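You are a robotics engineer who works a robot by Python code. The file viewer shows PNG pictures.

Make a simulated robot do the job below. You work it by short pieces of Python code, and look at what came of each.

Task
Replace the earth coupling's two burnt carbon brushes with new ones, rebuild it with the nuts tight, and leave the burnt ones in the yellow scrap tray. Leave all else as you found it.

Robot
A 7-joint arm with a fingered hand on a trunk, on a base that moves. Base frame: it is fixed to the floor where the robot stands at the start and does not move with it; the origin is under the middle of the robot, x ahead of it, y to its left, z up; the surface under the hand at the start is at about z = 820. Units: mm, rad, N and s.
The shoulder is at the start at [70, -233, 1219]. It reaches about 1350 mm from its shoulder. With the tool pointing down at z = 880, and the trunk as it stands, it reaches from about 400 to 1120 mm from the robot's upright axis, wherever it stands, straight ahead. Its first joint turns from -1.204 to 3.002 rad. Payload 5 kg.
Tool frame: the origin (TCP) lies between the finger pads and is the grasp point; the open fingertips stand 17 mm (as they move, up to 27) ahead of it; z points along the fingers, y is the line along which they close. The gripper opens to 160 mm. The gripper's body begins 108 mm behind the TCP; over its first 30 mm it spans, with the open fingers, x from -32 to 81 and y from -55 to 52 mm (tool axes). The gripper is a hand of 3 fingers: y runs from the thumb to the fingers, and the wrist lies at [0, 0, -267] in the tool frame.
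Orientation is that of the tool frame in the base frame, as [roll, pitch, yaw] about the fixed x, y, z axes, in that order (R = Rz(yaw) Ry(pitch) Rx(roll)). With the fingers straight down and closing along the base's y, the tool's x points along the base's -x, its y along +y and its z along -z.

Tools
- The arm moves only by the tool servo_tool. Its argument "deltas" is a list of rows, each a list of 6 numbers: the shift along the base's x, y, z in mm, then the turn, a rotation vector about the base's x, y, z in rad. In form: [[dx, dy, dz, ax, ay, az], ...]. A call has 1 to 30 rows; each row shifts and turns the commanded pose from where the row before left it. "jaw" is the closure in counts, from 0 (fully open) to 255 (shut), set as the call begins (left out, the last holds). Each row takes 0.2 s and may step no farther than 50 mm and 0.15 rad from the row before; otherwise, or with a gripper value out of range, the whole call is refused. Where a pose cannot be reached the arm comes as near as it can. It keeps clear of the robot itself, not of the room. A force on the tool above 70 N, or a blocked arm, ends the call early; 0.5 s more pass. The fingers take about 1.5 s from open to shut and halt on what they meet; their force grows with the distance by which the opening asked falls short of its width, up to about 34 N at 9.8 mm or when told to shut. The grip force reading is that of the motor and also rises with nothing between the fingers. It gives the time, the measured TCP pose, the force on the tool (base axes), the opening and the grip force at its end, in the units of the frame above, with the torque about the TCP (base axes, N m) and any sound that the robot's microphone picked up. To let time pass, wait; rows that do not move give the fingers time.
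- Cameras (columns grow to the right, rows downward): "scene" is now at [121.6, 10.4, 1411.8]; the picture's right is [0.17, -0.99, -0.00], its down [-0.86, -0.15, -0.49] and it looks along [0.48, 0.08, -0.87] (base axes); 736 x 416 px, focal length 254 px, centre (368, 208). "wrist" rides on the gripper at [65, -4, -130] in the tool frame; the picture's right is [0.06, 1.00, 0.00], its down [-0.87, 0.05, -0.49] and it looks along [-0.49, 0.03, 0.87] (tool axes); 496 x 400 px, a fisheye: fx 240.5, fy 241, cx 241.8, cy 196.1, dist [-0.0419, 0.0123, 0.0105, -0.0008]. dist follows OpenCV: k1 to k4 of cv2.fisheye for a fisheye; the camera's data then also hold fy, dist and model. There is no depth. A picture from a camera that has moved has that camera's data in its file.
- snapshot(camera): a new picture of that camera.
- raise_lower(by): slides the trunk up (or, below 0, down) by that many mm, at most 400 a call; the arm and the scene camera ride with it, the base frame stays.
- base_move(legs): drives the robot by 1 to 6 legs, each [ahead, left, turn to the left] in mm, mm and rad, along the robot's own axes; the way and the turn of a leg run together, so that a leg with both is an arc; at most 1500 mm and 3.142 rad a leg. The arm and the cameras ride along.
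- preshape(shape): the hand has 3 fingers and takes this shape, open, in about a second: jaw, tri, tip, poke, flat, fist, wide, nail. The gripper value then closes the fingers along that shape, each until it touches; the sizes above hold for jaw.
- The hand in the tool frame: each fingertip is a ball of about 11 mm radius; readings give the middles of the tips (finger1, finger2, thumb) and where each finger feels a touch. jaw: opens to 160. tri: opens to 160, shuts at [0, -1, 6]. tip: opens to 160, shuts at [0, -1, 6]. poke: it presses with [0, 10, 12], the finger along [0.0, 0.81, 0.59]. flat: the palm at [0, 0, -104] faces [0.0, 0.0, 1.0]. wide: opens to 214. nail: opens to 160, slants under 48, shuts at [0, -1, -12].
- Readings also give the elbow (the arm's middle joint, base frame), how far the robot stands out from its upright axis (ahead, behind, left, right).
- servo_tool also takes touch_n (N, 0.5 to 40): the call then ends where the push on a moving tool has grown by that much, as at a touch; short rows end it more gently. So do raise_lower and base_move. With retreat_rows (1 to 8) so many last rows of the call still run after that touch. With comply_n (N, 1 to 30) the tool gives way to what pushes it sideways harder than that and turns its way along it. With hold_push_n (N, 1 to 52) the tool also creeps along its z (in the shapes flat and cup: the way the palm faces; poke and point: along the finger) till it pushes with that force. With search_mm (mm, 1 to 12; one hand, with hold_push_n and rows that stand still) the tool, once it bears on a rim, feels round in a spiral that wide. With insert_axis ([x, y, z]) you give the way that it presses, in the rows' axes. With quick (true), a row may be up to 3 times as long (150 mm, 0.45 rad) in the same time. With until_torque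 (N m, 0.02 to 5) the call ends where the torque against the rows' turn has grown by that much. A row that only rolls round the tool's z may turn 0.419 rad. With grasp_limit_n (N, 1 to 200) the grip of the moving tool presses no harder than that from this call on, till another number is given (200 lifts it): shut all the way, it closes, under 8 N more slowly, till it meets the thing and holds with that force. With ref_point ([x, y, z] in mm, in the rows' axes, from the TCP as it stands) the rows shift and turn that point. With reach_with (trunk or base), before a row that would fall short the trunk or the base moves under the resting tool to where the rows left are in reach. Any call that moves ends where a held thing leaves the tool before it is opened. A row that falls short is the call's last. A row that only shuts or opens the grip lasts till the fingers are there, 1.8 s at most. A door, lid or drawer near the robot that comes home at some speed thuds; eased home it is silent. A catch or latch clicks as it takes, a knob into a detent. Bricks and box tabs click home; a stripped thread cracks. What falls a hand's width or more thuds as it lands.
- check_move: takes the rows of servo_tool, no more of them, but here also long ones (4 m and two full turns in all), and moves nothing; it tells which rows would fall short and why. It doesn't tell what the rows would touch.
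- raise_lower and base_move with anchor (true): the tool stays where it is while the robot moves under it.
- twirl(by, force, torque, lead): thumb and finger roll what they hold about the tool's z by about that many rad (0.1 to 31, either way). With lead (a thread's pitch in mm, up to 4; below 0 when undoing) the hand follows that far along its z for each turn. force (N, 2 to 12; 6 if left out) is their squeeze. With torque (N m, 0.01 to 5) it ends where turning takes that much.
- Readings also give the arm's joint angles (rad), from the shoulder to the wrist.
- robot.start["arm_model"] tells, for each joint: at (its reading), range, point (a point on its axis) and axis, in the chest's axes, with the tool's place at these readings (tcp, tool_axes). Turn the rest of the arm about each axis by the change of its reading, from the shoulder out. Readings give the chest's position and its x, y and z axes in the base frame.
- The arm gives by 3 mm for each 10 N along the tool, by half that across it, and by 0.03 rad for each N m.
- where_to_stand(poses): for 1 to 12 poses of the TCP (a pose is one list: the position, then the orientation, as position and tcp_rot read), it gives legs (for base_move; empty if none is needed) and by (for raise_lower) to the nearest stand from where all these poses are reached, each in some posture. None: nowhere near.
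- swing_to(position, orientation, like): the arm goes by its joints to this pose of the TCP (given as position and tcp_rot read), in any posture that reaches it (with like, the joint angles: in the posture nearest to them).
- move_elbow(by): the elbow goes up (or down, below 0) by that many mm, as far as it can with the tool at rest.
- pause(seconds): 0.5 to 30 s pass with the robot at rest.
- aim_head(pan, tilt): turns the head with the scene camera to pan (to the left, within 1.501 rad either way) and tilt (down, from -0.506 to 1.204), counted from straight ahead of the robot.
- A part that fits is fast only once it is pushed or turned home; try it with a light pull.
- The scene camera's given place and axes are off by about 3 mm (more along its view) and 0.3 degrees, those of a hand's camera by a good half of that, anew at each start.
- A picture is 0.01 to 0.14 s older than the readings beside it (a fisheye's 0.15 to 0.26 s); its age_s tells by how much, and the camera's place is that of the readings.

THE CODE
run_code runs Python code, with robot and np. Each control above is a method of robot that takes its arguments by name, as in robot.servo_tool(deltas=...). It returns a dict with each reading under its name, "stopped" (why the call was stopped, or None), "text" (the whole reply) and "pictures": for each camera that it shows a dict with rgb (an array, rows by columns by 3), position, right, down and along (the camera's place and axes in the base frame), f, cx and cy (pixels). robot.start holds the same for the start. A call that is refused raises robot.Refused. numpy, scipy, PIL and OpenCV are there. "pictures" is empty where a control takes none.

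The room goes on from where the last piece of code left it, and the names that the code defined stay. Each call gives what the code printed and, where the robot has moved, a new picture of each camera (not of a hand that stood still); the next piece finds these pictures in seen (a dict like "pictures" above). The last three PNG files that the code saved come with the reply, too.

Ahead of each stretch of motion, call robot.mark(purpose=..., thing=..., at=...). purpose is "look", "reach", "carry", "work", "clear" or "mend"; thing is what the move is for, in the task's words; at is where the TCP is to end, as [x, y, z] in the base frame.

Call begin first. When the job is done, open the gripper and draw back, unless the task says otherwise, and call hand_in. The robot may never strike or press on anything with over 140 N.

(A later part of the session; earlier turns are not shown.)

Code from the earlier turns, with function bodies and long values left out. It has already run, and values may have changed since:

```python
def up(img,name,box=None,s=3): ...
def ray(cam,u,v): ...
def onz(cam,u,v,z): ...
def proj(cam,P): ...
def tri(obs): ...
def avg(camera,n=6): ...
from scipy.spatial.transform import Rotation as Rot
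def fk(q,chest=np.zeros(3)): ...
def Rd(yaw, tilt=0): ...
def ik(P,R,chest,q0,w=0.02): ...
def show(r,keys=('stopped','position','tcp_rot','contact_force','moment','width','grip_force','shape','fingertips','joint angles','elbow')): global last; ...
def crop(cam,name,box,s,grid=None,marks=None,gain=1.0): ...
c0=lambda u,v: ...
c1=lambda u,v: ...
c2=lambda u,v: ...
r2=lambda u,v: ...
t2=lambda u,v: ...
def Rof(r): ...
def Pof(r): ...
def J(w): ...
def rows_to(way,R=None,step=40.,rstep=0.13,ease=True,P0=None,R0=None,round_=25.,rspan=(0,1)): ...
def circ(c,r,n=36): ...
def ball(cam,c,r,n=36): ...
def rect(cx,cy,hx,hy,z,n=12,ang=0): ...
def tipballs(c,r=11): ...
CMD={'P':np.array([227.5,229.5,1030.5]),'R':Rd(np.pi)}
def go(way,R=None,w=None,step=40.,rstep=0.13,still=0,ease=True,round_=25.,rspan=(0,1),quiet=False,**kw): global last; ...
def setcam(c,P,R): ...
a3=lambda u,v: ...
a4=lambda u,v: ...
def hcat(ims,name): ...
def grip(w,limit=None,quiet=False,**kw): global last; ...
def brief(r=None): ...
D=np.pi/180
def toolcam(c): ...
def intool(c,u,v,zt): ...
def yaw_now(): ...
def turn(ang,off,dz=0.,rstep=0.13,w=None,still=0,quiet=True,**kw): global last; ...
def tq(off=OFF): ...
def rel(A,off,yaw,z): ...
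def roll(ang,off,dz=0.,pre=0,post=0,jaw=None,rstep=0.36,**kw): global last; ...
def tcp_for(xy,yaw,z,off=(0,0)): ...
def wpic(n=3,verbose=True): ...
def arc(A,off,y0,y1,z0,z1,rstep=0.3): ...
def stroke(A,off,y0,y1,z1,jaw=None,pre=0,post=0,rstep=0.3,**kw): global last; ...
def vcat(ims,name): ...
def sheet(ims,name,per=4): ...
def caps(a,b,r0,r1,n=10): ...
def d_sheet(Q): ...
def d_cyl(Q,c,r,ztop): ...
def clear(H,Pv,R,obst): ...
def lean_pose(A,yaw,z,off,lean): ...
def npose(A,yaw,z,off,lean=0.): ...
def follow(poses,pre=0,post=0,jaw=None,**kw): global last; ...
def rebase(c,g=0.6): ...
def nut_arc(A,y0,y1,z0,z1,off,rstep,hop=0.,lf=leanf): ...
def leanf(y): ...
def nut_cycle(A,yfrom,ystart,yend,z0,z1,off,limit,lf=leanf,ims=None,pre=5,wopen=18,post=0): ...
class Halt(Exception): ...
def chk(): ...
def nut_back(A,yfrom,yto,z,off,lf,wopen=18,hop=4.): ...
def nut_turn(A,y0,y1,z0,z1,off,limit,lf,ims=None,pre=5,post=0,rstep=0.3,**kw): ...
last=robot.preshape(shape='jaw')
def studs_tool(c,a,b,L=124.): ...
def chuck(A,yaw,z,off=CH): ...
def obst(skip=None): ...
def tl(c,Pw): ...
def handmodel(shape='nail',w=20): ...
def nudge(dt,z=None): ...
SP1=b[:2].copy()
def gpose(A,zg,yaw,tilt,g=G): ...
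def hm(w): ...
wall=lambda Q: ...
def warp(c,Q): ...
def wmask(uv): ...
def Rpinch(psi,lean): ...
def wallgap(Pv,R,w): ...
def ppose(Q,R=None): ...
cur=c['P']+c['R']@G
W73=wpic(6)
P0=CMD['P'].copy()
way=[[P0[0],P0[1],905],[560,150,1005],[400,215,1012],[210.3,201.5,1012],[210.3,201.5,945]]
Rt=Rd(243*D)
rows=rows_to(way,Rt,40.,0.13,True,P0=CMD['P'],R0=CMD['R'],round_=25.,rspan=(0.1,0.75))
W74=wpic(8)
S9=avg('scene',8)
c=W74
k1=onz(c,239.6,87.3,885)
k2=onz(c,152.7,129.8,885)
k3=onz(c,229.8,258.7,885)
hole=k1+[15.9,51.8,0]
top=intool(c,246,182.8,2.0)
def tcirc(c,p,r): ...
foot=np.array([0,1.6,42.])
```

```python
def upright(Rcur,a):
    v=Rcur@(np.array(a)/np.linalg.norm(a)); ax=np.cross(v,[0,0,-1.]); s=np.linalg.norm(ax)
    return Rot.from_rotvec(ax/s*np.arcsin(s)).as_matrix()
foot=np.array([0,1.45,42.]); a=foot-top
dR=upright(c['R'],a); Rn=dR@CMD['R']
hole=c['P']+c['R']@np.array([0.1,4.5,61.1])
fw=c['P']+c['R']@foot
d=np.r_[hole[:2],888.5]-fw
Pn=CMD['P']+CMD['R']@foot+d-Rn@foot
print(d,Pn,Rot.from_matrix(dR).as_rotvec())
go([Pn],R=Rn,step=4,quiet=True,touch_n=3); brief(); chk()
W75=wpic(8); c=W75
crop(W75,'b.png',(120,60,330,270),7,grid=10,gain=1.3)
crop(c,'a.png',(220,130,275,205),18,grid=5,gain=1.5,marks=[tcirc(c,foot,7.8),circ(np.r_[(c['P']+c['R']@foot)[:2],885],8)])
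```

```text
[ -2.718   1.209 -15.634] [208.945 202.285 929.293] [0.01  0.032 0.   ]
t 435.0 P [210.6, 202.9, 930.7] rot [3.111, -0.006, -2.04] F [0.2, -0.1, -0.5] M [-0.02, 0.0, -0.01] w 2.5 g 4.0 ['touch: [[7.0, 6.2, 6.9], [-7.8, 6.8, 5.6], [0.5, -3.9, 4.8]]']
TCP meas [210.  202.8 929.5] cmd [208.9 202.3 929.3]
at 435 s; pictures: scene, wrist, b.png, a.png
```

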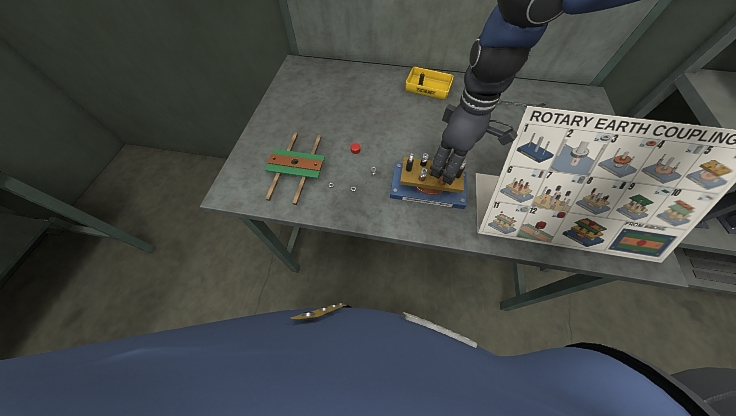

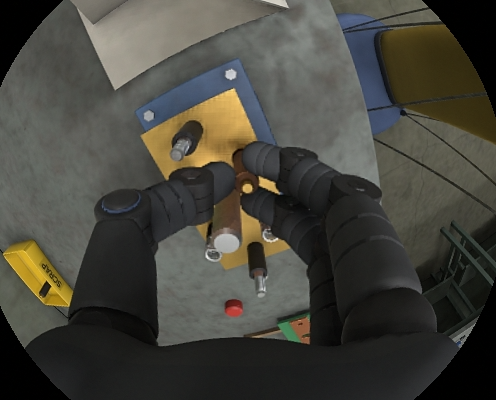

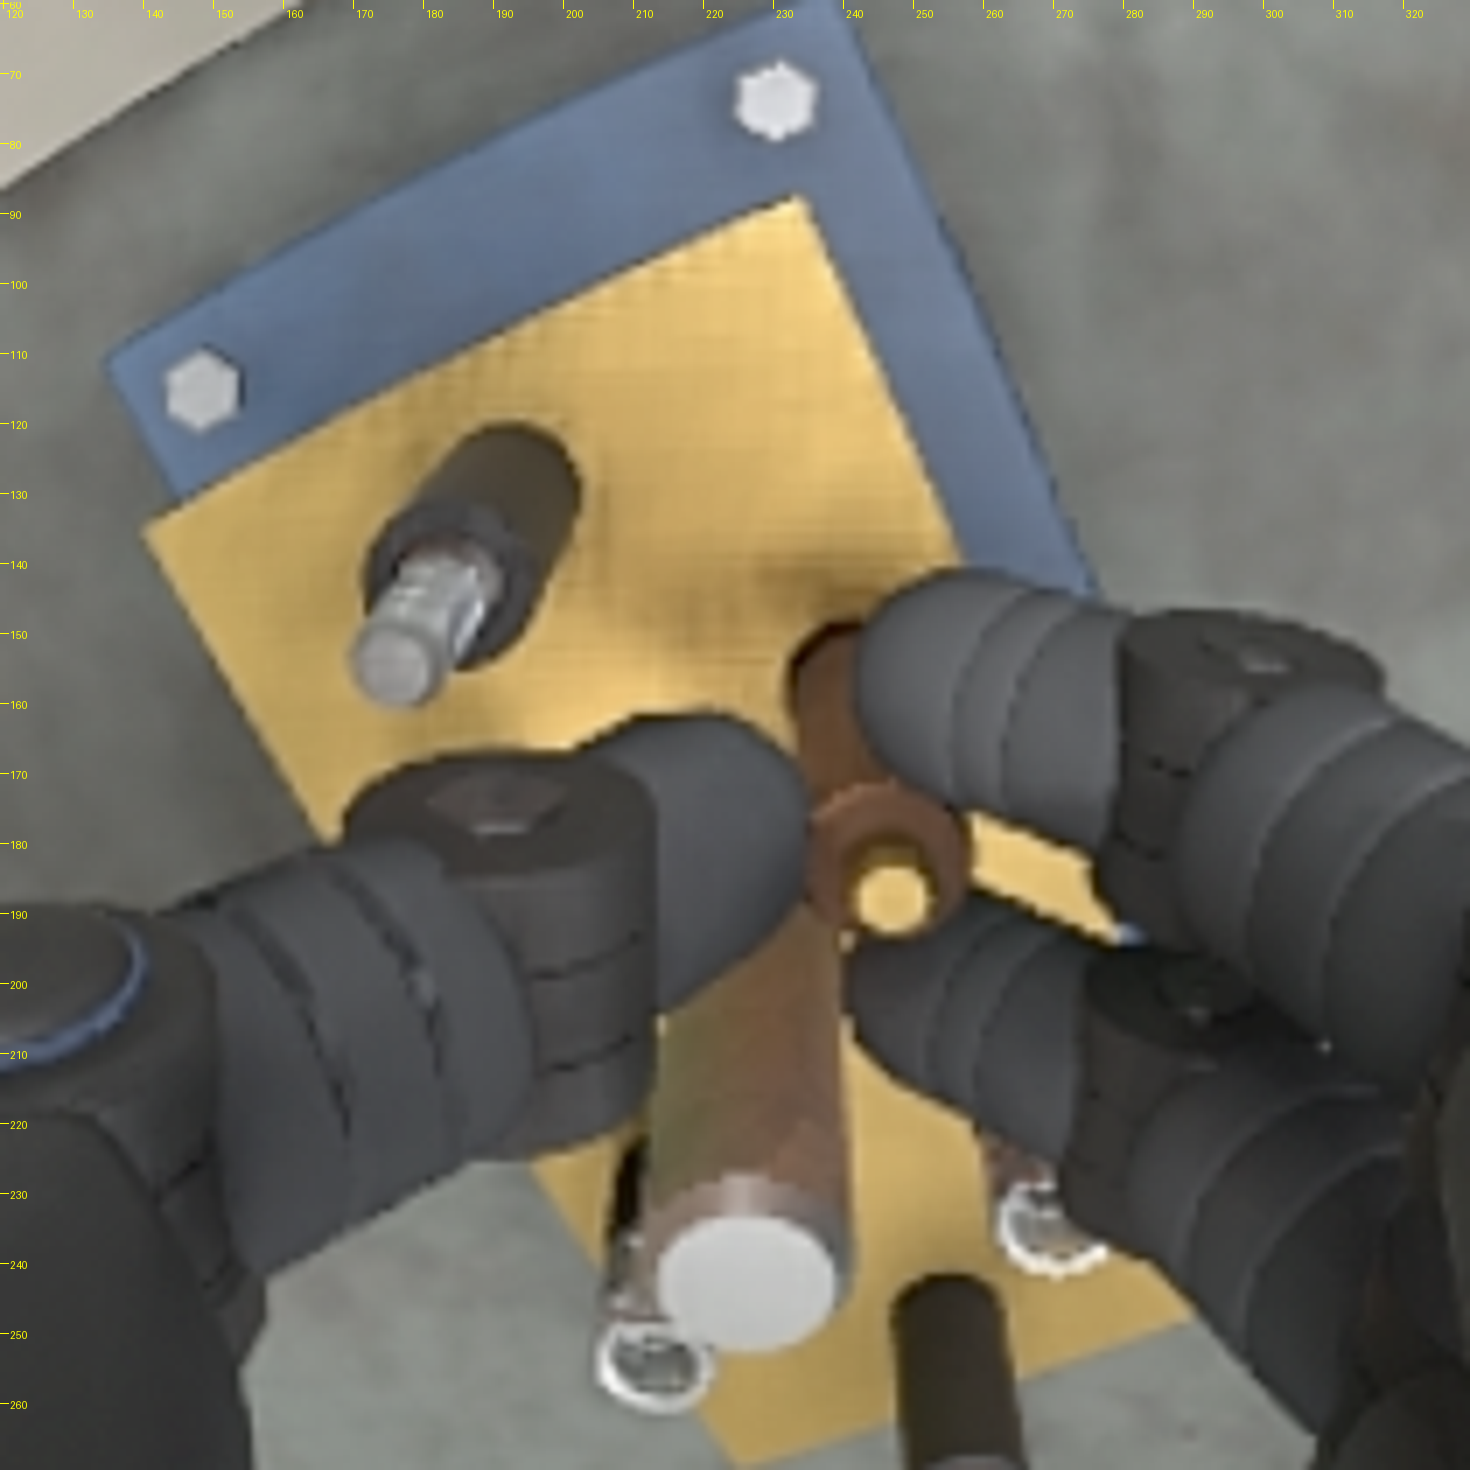

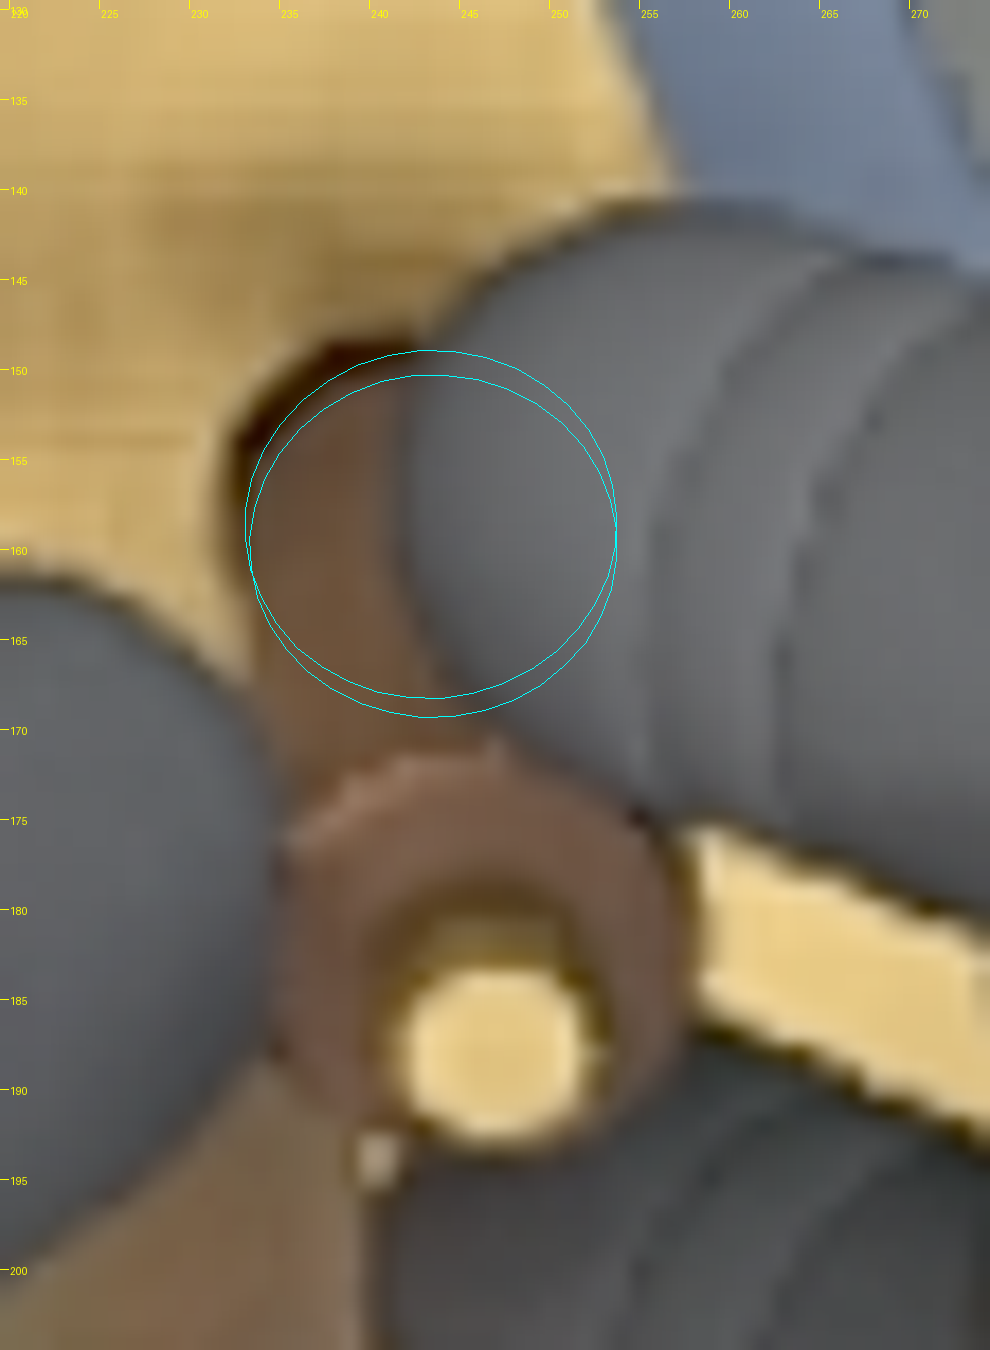

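```python
robot.mark(purpose='work',thing='first new brush into its hole',at=[209.5,201.4,906.])
Pa=nudge((0.5,-0.9),928.); Pb=nudge((0.5,-0.9),921.); Pc=nudge((0.5,-0.9),906.)
go([Pa,Pb],step=1.5,round_=0.5,ease=False,touch_n=1.5,quiet=True); brief()
if not last['stopped']:
    go([Pc],step=4,touch_n=2.5,quiet=True); brief()
W76=wpic(8); c=W76
crop(W76,'b.png',(150,100,320,260),8,grid=10,gain=1.5)
S9=avg('scene',8); crop(S9,'c.png',(415,140,475,200),20,grid=5,gain=1.5)
```

```text
t 436.6 P [210.6, 201.1, 922.0] rot [3.111, -0.006, -2.04] F [0.0, -0.2, -0.7] M [0.04, 0.01, 0.02] w 2.5 g 4.3 ['touch: [[7.0, 5.5, 6.0], [-7.8, 6.7, 6.5], [0.4, -3.6, 5.6]]']
t 437.9 P [212.0, 202.3, 906.3] rot [3.111, -0.006, -2.04] F [-0.2, 0.0, -0.3] M [0.03, 0.0, -0.01] w 2.5 g 3.9 ['touch: [[7.0, 5.7, 6.5], [-8.4, 7.4, 6.3], [0.1, -3.9, 5.4]]']
TCP meas [212.  201.5 906.7] cmd [209.5 201.4 906. ]
at 438 s; pictures: scene, wrist, b.png, c.png
```

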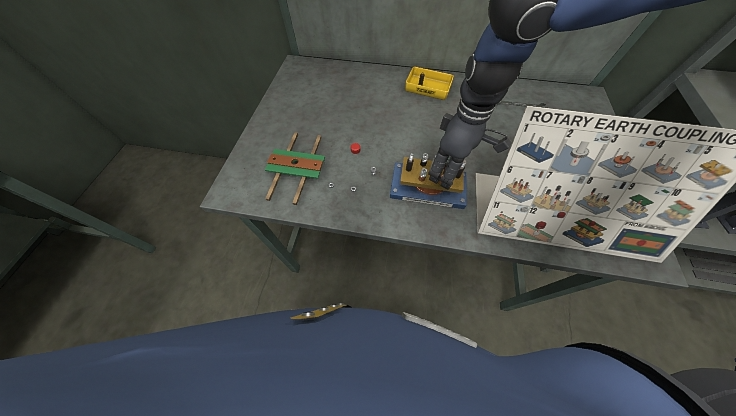

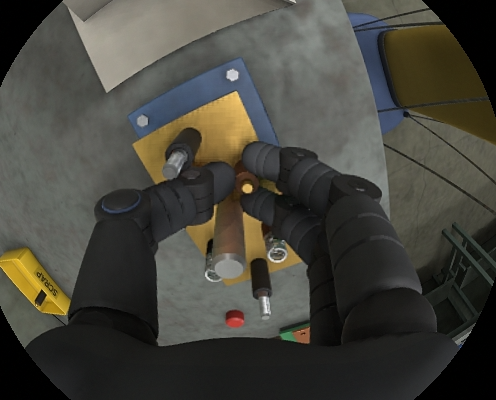

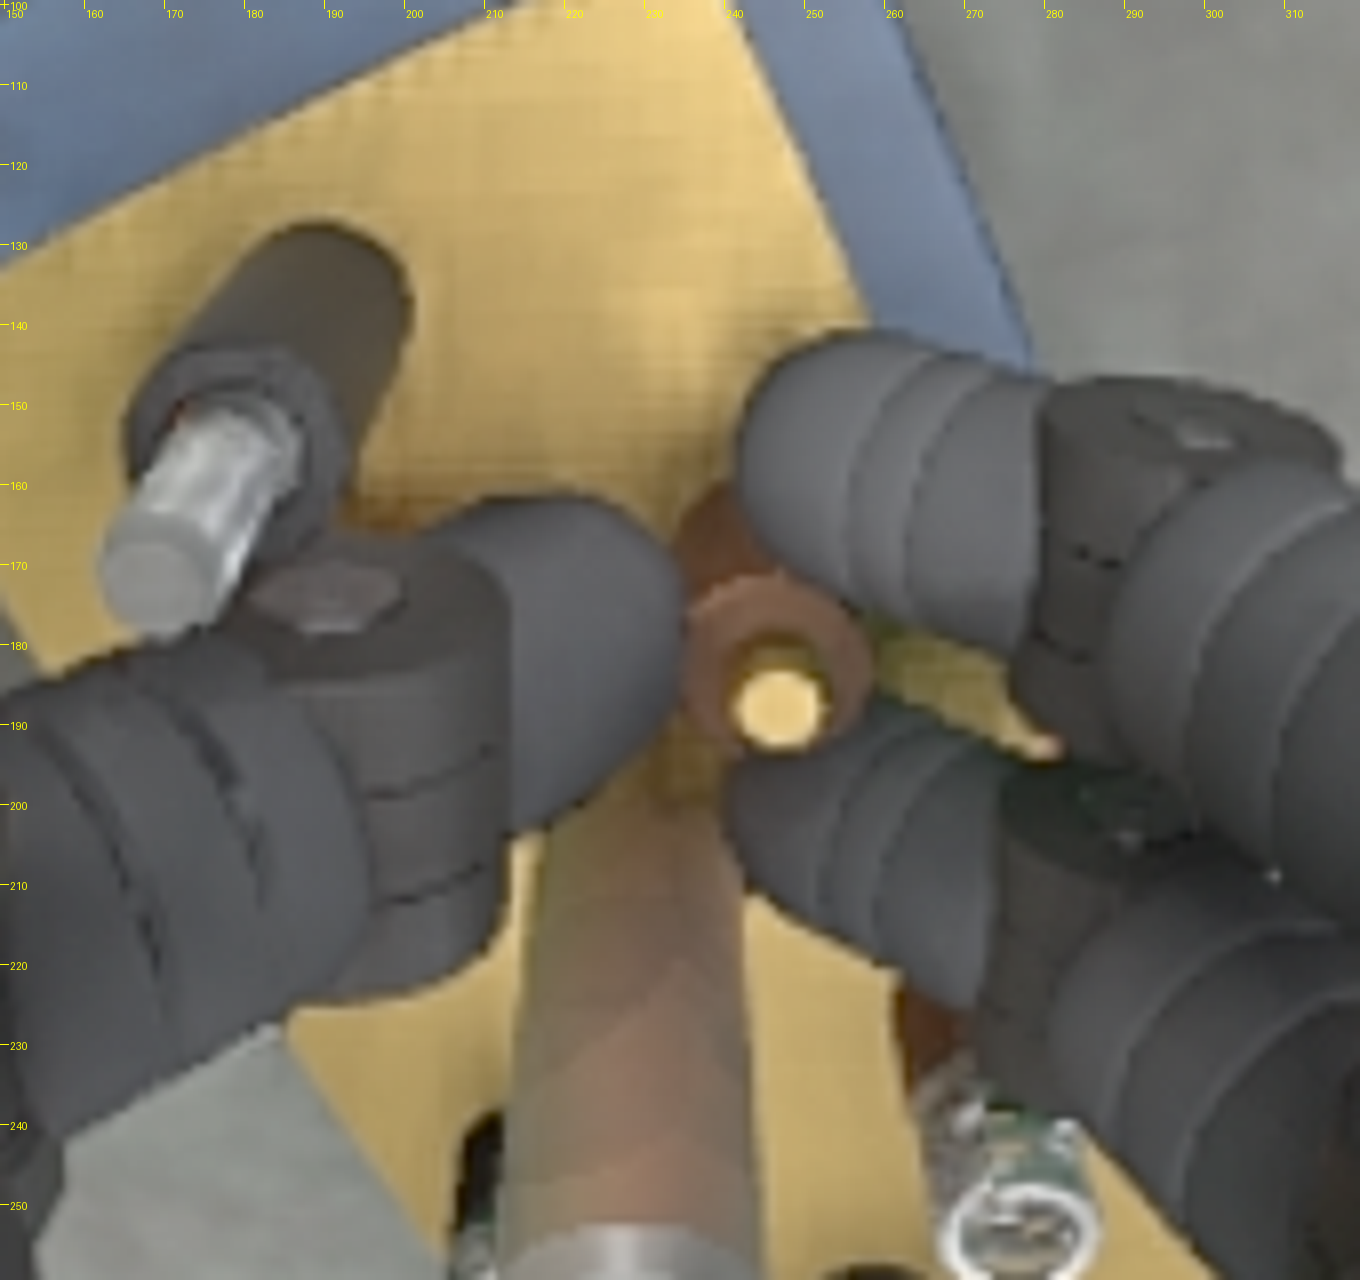

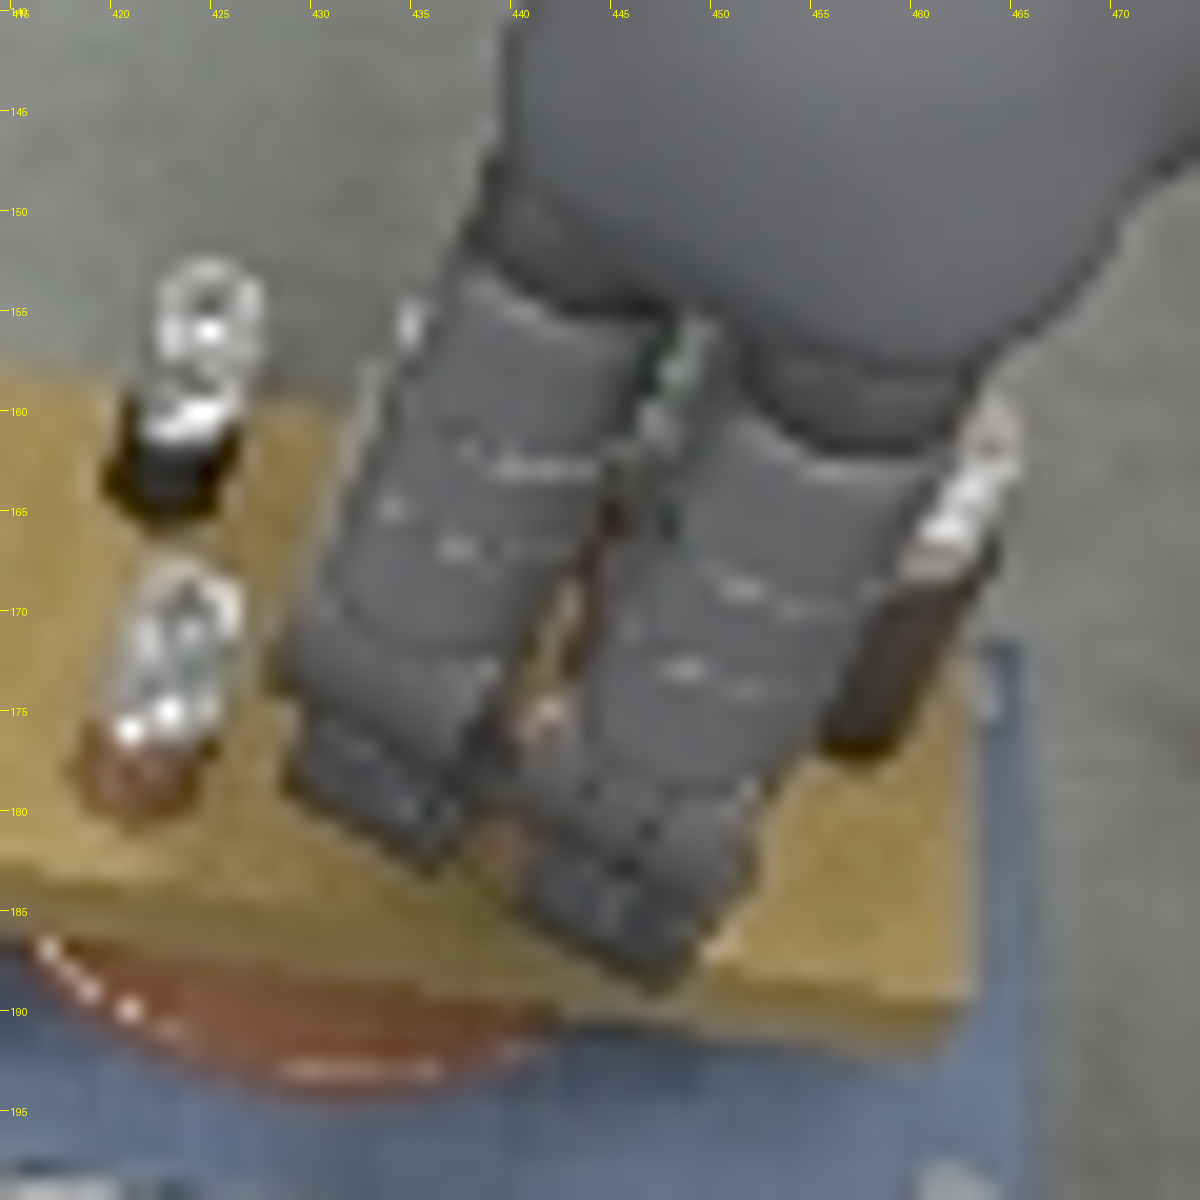

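```python
robot.mark(purpose='clear',thing='first new brush',at=[210.,201.5,980.])
grip(17,quiet=True); brief()
W77=wpic(8); c=W77
crop(W77,'b.png',(150,120,320,250),9,grid=10,gain=1.6,marks=[circ(np.r_[onz(c,245.5,170,885)[:2],z],7.8) for z in (885,899)])
```

```text
t 439.1 P [212.1, 202.3, 906.7] rot [3.111, -0.006, -2.04] F [0.2, 0.2, -0.2] M [-0.01, 0.01, 0.03] w 16.5 g 0.0 ['mean force: [0.04, -0.11, -0.22]']
TCP meas [212.1 201.5 907.1] cmd [209.5 201.4 906. ]
at 439 s; pictures: scene, wrist, b.png
```

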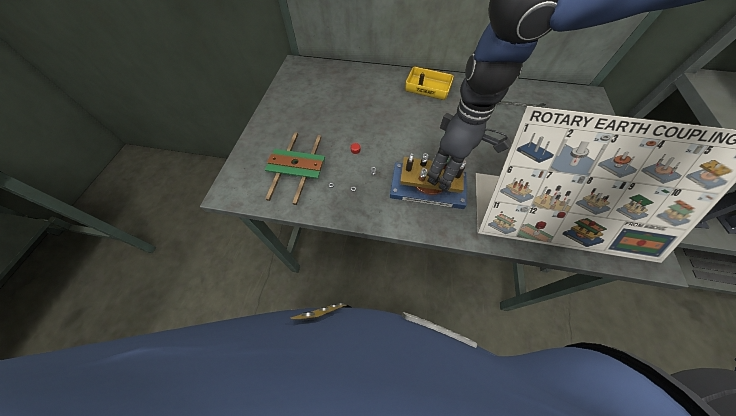

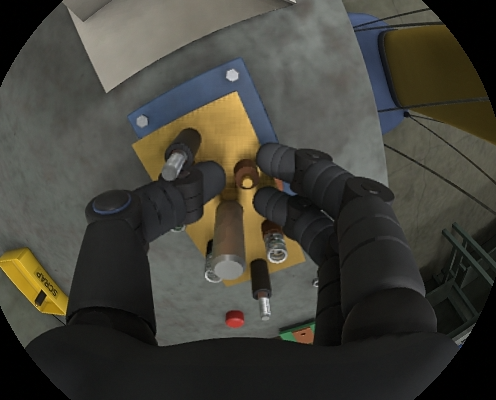

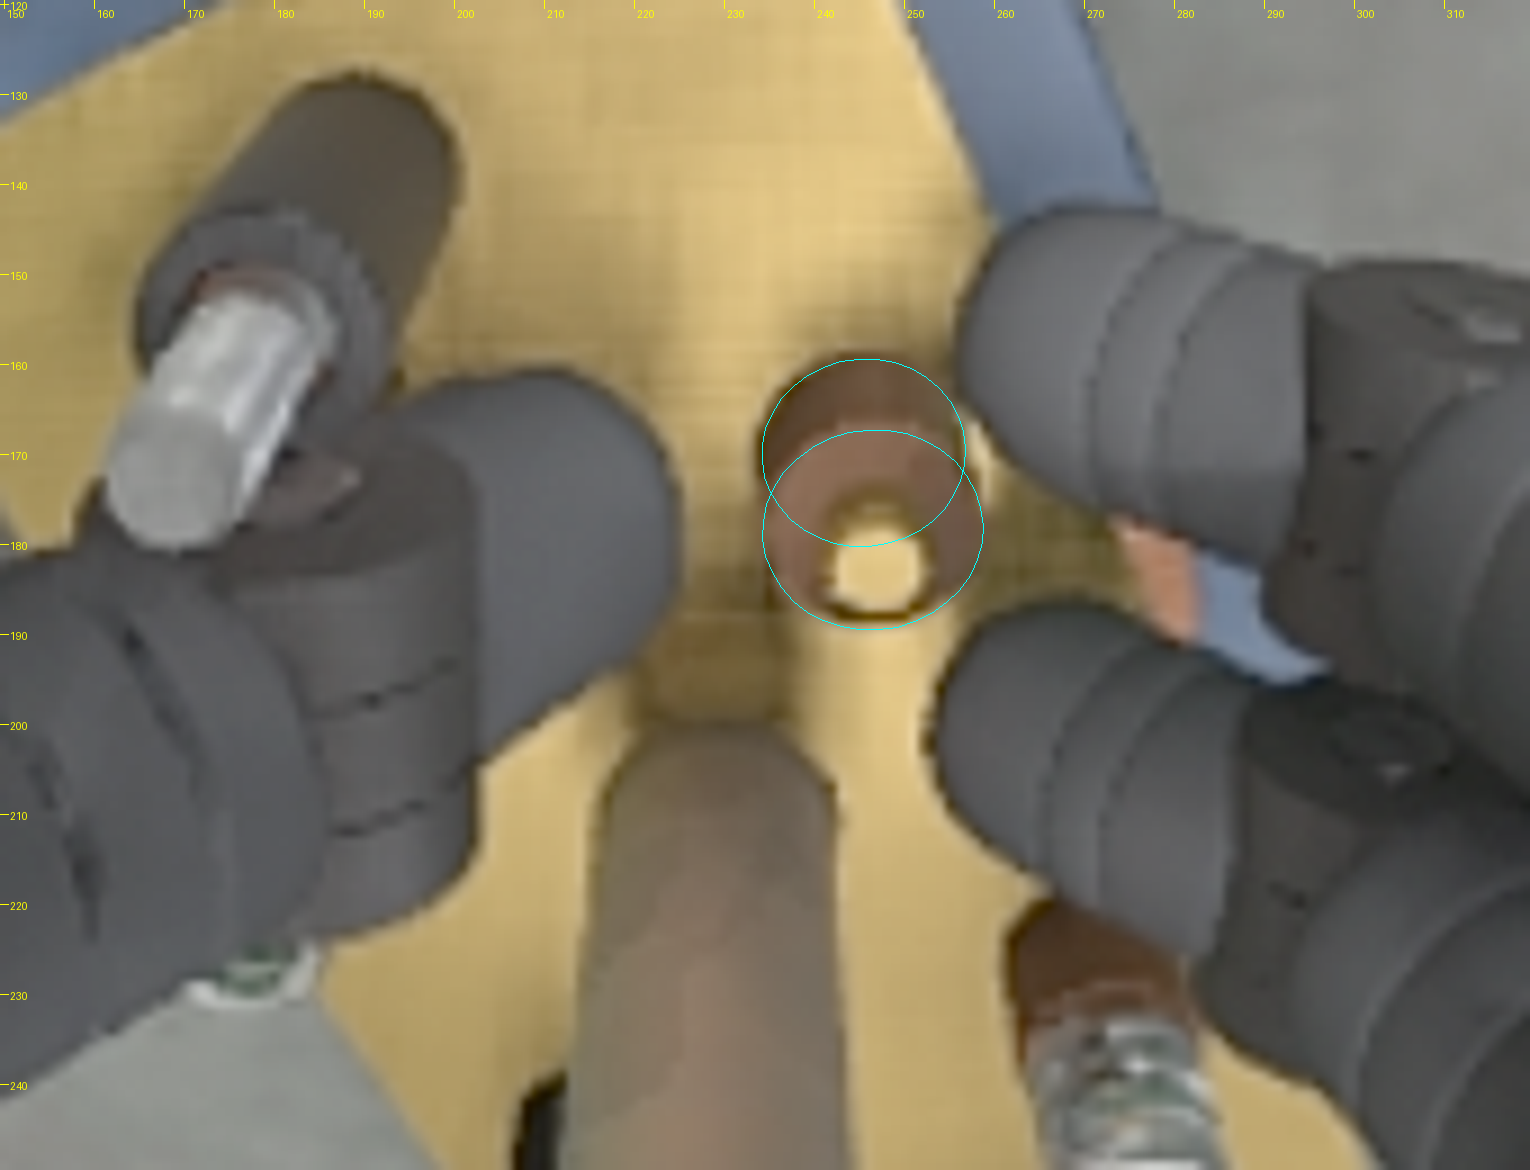

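```python
FRH=onz(W77,245.5,170,885); print(FRH)
P0=CMD['P'].copy()
go([[P0[0]+0.5,P0[1],925],[P0[0]+0.5,P0[1],950]],step=12,quiet=True,touch_n=4); chk()
GS=np.array([-0.3,5.0,0.])
Ps,Rs=gpose(SP1,840.8,243*D,0,GS); print(Ps)
robot.mark(purpose='reach',thing='spring for the first new brush',at=[float(x) for x in Ps])
go([[P0[0]+0.5,P0[1],982],[255,345,982],[Ps[0]-1,Ps[1]-0.5,930],[Ps[0]-1,Ps[1]-0.5,866]],R=Rs,w=22,step=32,round_=22,quiet=True); brief(); chk()
W78=wpic(6); c=W78; cur=c['P']+c['R']@GS; print(cur)
crop(W78,'a.png',(210,125,290,205),12,grid=5,gain=1.6,marks=[circ(np.r_[cur[:2],z],7) for z in (820.7,838.5)])
```

```text
[208.501 204.472 885.   ]
[259.483 384.743 840.8  ]
t 444.1 P [262.6, 386.6, 867.2] rot [3.141, -0.002, -2.041] F [-0.2, 0.1, 0.1] M [0.02, 0.01, 0.01] w 21.3 g 0.2 []
TCP meas [261.7 385.3 867.6] cmd [258.5 384.2 866. ]
[256.92  389.499 867.621]
at 444 s; pictures: scene, wrist, a.png
```

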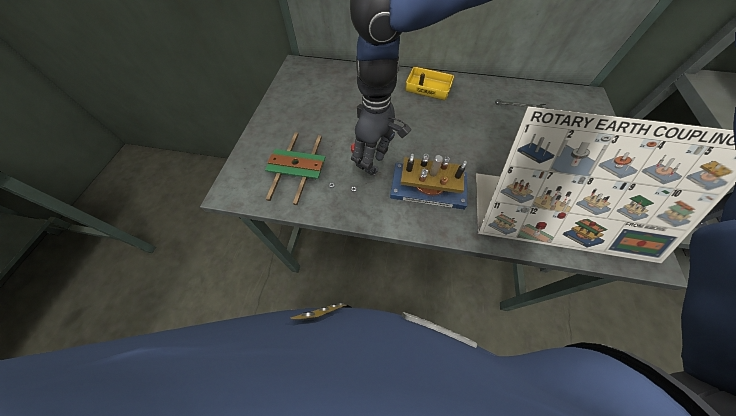

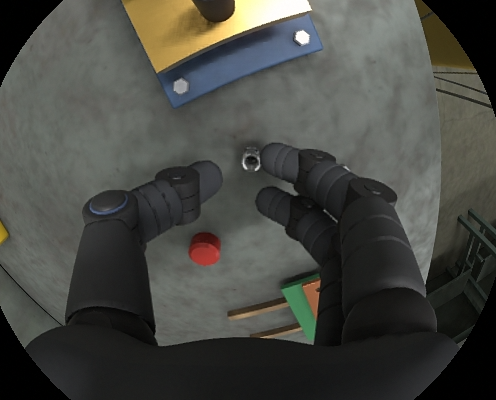

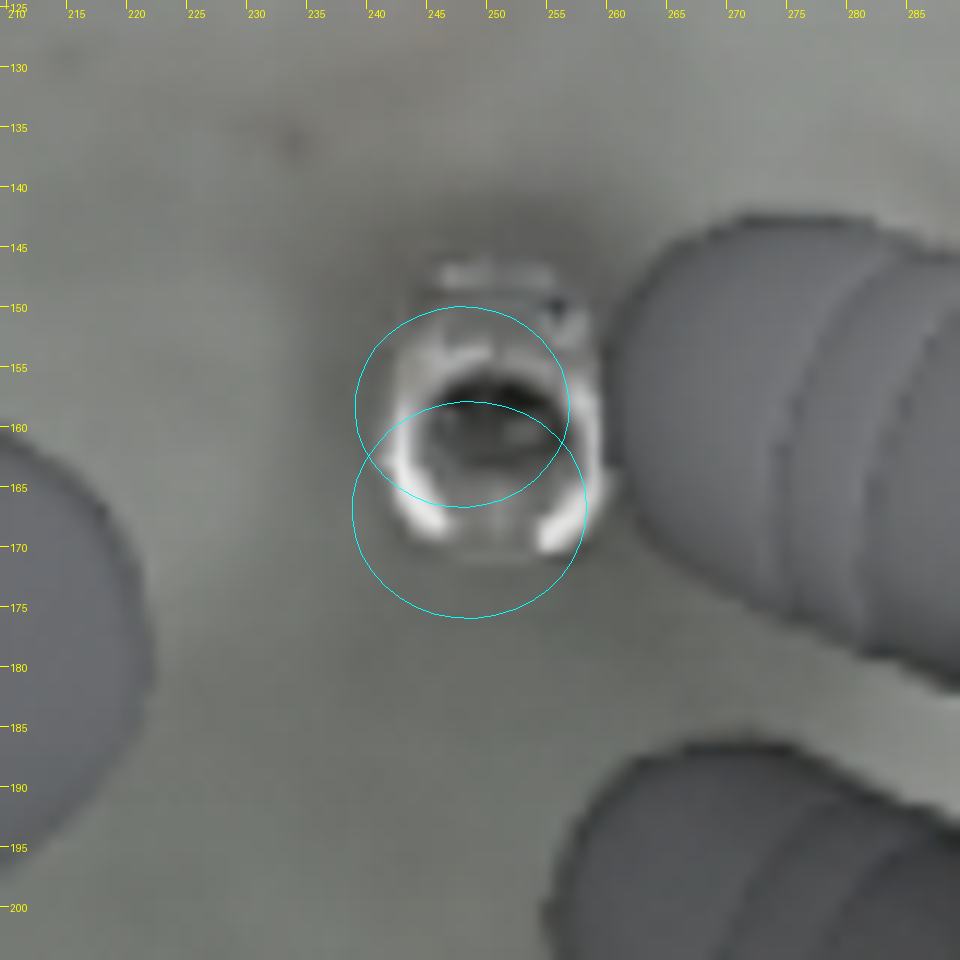

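```python
sp=onz(c,251,162.4,838.5); d=sp-cur; print(sp,d,tl(c,sp))
P0=CMD['P'].copy()
go([[P0[0]+d[0]*0.9,P0[1]+d[1]*0.9,856],[P0[0]+d[0]*0.9,P0[1]+d[1]*0.9,840.6]],step=6,round_=4,quiet=True,touch_n=3); brief(); chk()
W79=wpic(6); c=W79; cur=c['P']+c['R']@GS; print(cur)
crop(W79,'a.png',(210,140,290,220),12,grid=5,gain=1.6,marks=[circ(np.r_[cur[:2],z],7) for z in (820.7,838.5)])
```

```text
[253.966 386.808 838.5  ] [ -2.955  -2.691 -29.121] [ 3.4  6.4 29.1]
t 445.8 P [257.4, 385.0, 842.3] rot [3.141, -0.002, -2.041] F [0.3, -0.7, -0.3] M [0.04, 0.02, -0.01] w 21.3 g 0.1 []
TCP meas [257.2 384.  841.7] cmd [255.8 381.8 840.6]
[252.386 388.277 841.731]
at 446 s; pictures: scene, wrist, a.png
```

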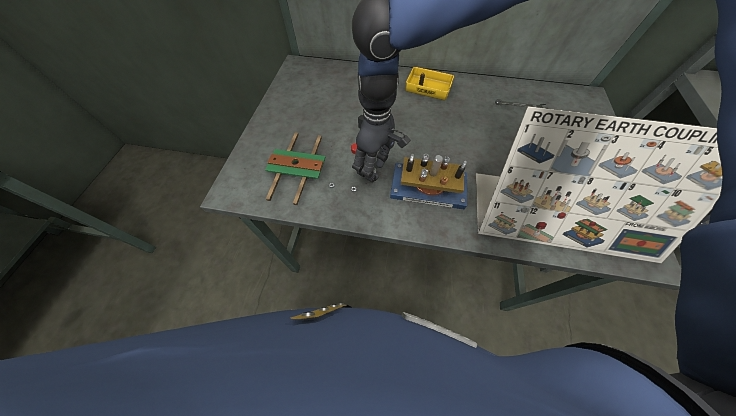

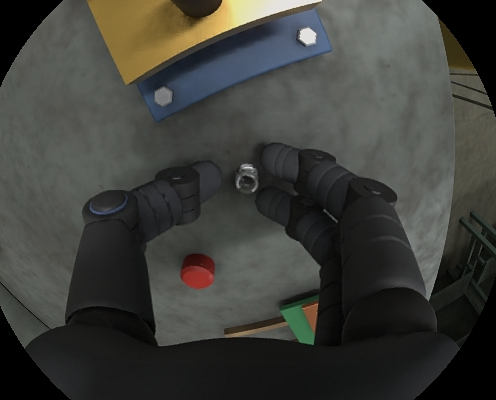

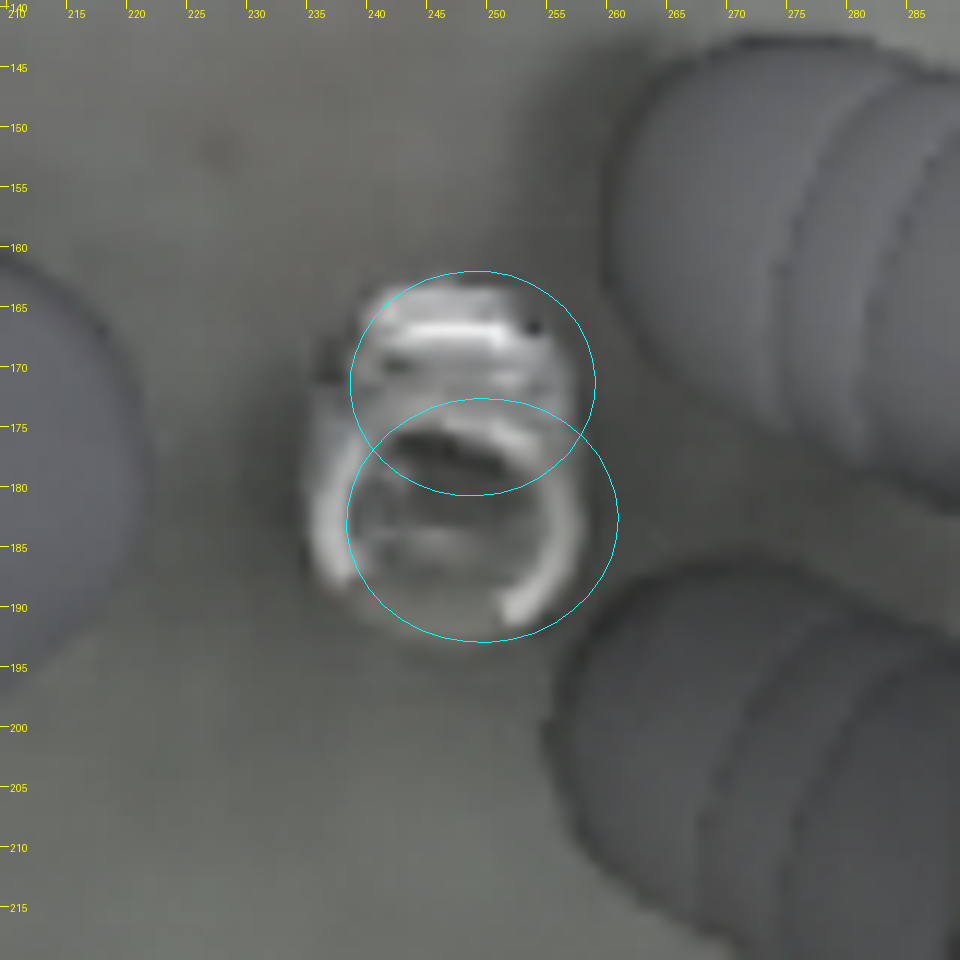

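```python
go([nudge((-0.2,-1.2),839.8)],step=2,ease=False,quiet=True)
grip(0,limit=4,quiet=True); brief()
go([],still=2,quiet=True); brief(); print(last['fingertips'])
W80=wpic(6); c=W80; cur=c['P']+c['R']@GS
crop(W80,'a.png',(210,140,290,220),12,grid=5,gain=1.6,marks=[circ(np.r_[cur[:2],z],7) for z in (820.7,838.5)])
```

```text
t 447.8 P [258.9, 383.1, 840.0] rot [-3.141, -0.001, -2.041] F [-0.4, -0.4, 0.0] M [0.01, 0.0, 0.0] w 2.9 g 2.8 ['mean force: [0.02, -0.05, 0.05]', 'touch: [[6.0, 8.3, 5.9], [-6.8, 6.6, 6.1], [-1.1, -3.0, 4.8]]']
t 448.3 P [258.8, 383.1, 840.0] rot [-3.141, -0.001, -2.041] F [0.7, -0.1, -0.5] M [-0.04, -0.03, 0.0] w 2.4 g 2.6 ['mean force: [0.05, -0.01, 0.32]', 'touch: [[6.3, 6.8, 6.8], [-7.5, 5.7, 5.9], [-1.2, -2.7, 5.8]]']
[[15.2, 10.4, 5.9], [-15.1, 10.1, 6.5], [0.0, -12.8, 4.7]]
TCP meas [259.1 382.7 840.4] cmd [257.  381.5 839.8]
at 448 s; pictures: scene, wrist, a.png
```

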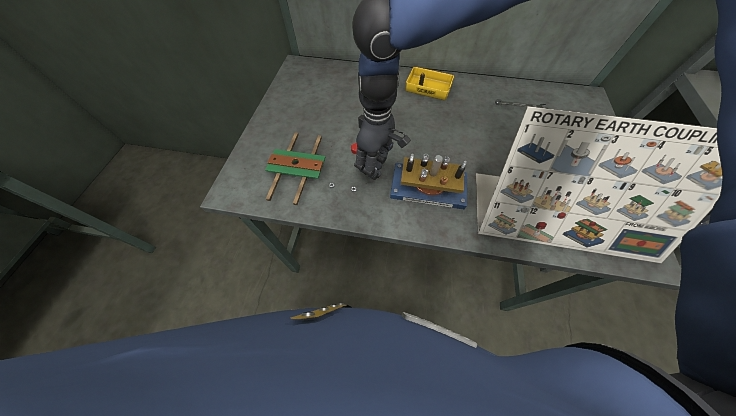

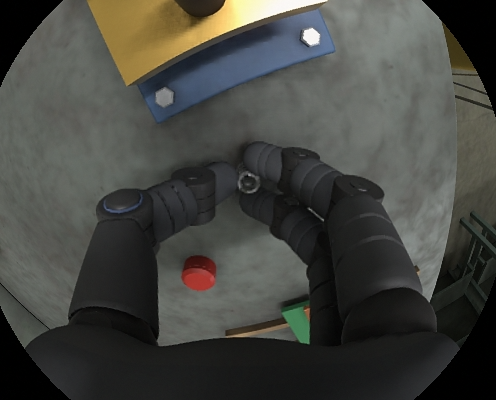

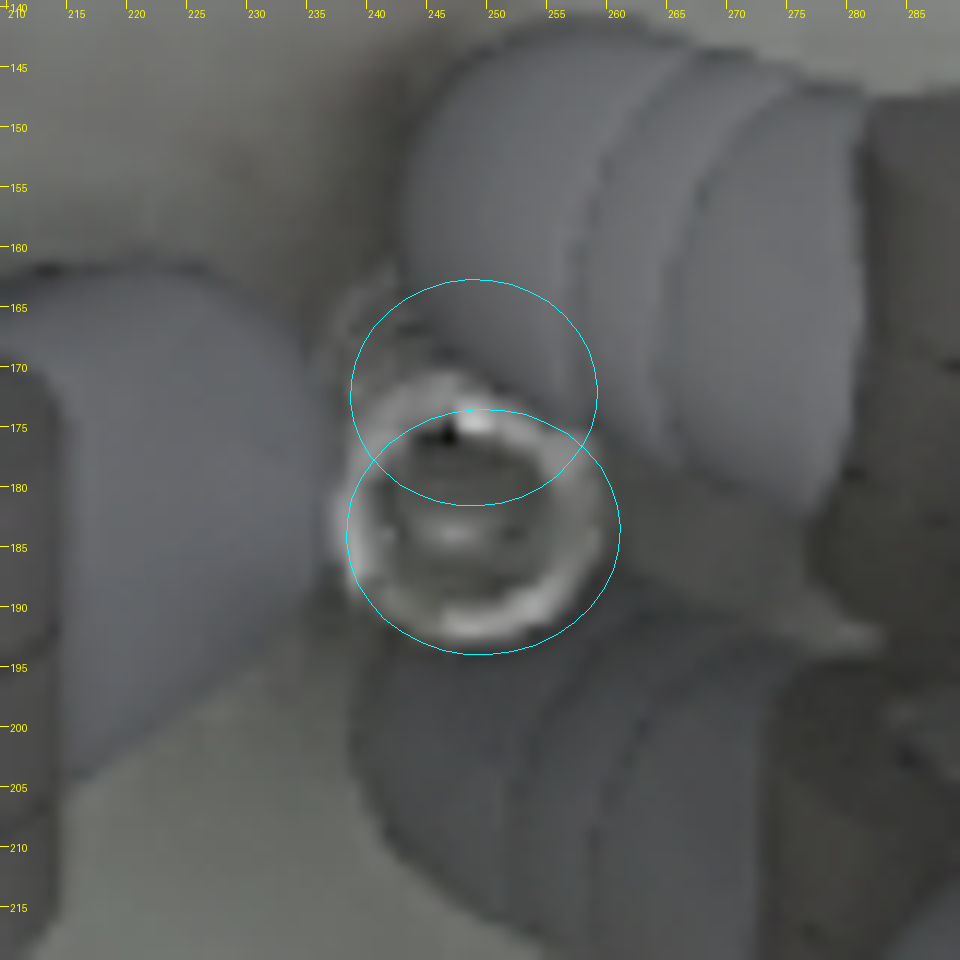

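```python
sfoot=np.array([0.5,3.8,19.7])
Pt,Rt=gpose(FRH,899,243*D,0,sfoot); print(Pt)
robot.mark(purpose='carry',thing='spring onto the first new brush',at=[float(x) for x in Pt])
P0=CMD['P'].copy()
go([[P0[0],P0[1],930],[252,345,982],[Pt[0]-1.5,Pt[1],982],[Pt[0]-1.5,Pt[1],932]],step=32,round_=22,quiet=True); brief(); chk()
W81=wpic(8); c=W81
crop(W81,'b.png',(120,60,330,270),7,grid=10,gain=1.3)
crop(c,'a.png',(220,135,275,205),18,grid=5,gain=1.5,marks=[tcirc(c,sfoot,7),circ(np.r_[(c['P']+c['R']@sfoot)[:2],885],8),circ(np.r_[(c['P']+c['R']@sfoot)[:2],899],7.8)])
```

```text
[212.593 201.489 918.7  ]
t 451.2 P [212.3, 203.7, 934.2] rot [3.141, -0.002, -2.041] F [0.9, 0.7, -0.8] M [0.02, 0.02, 0.0] w 1.5 g 4.1 ['touch: [[6.7, 6.8, 5.5], [-7.6, 6.2, 6.2], [-0.8, -3.4, 4.5]]']
TCP meas [212.2 203.4 933.3] cmd [211.1 201.5 932. ]
at 451 s; pictures: scene, wrist, b.png, a.png
```

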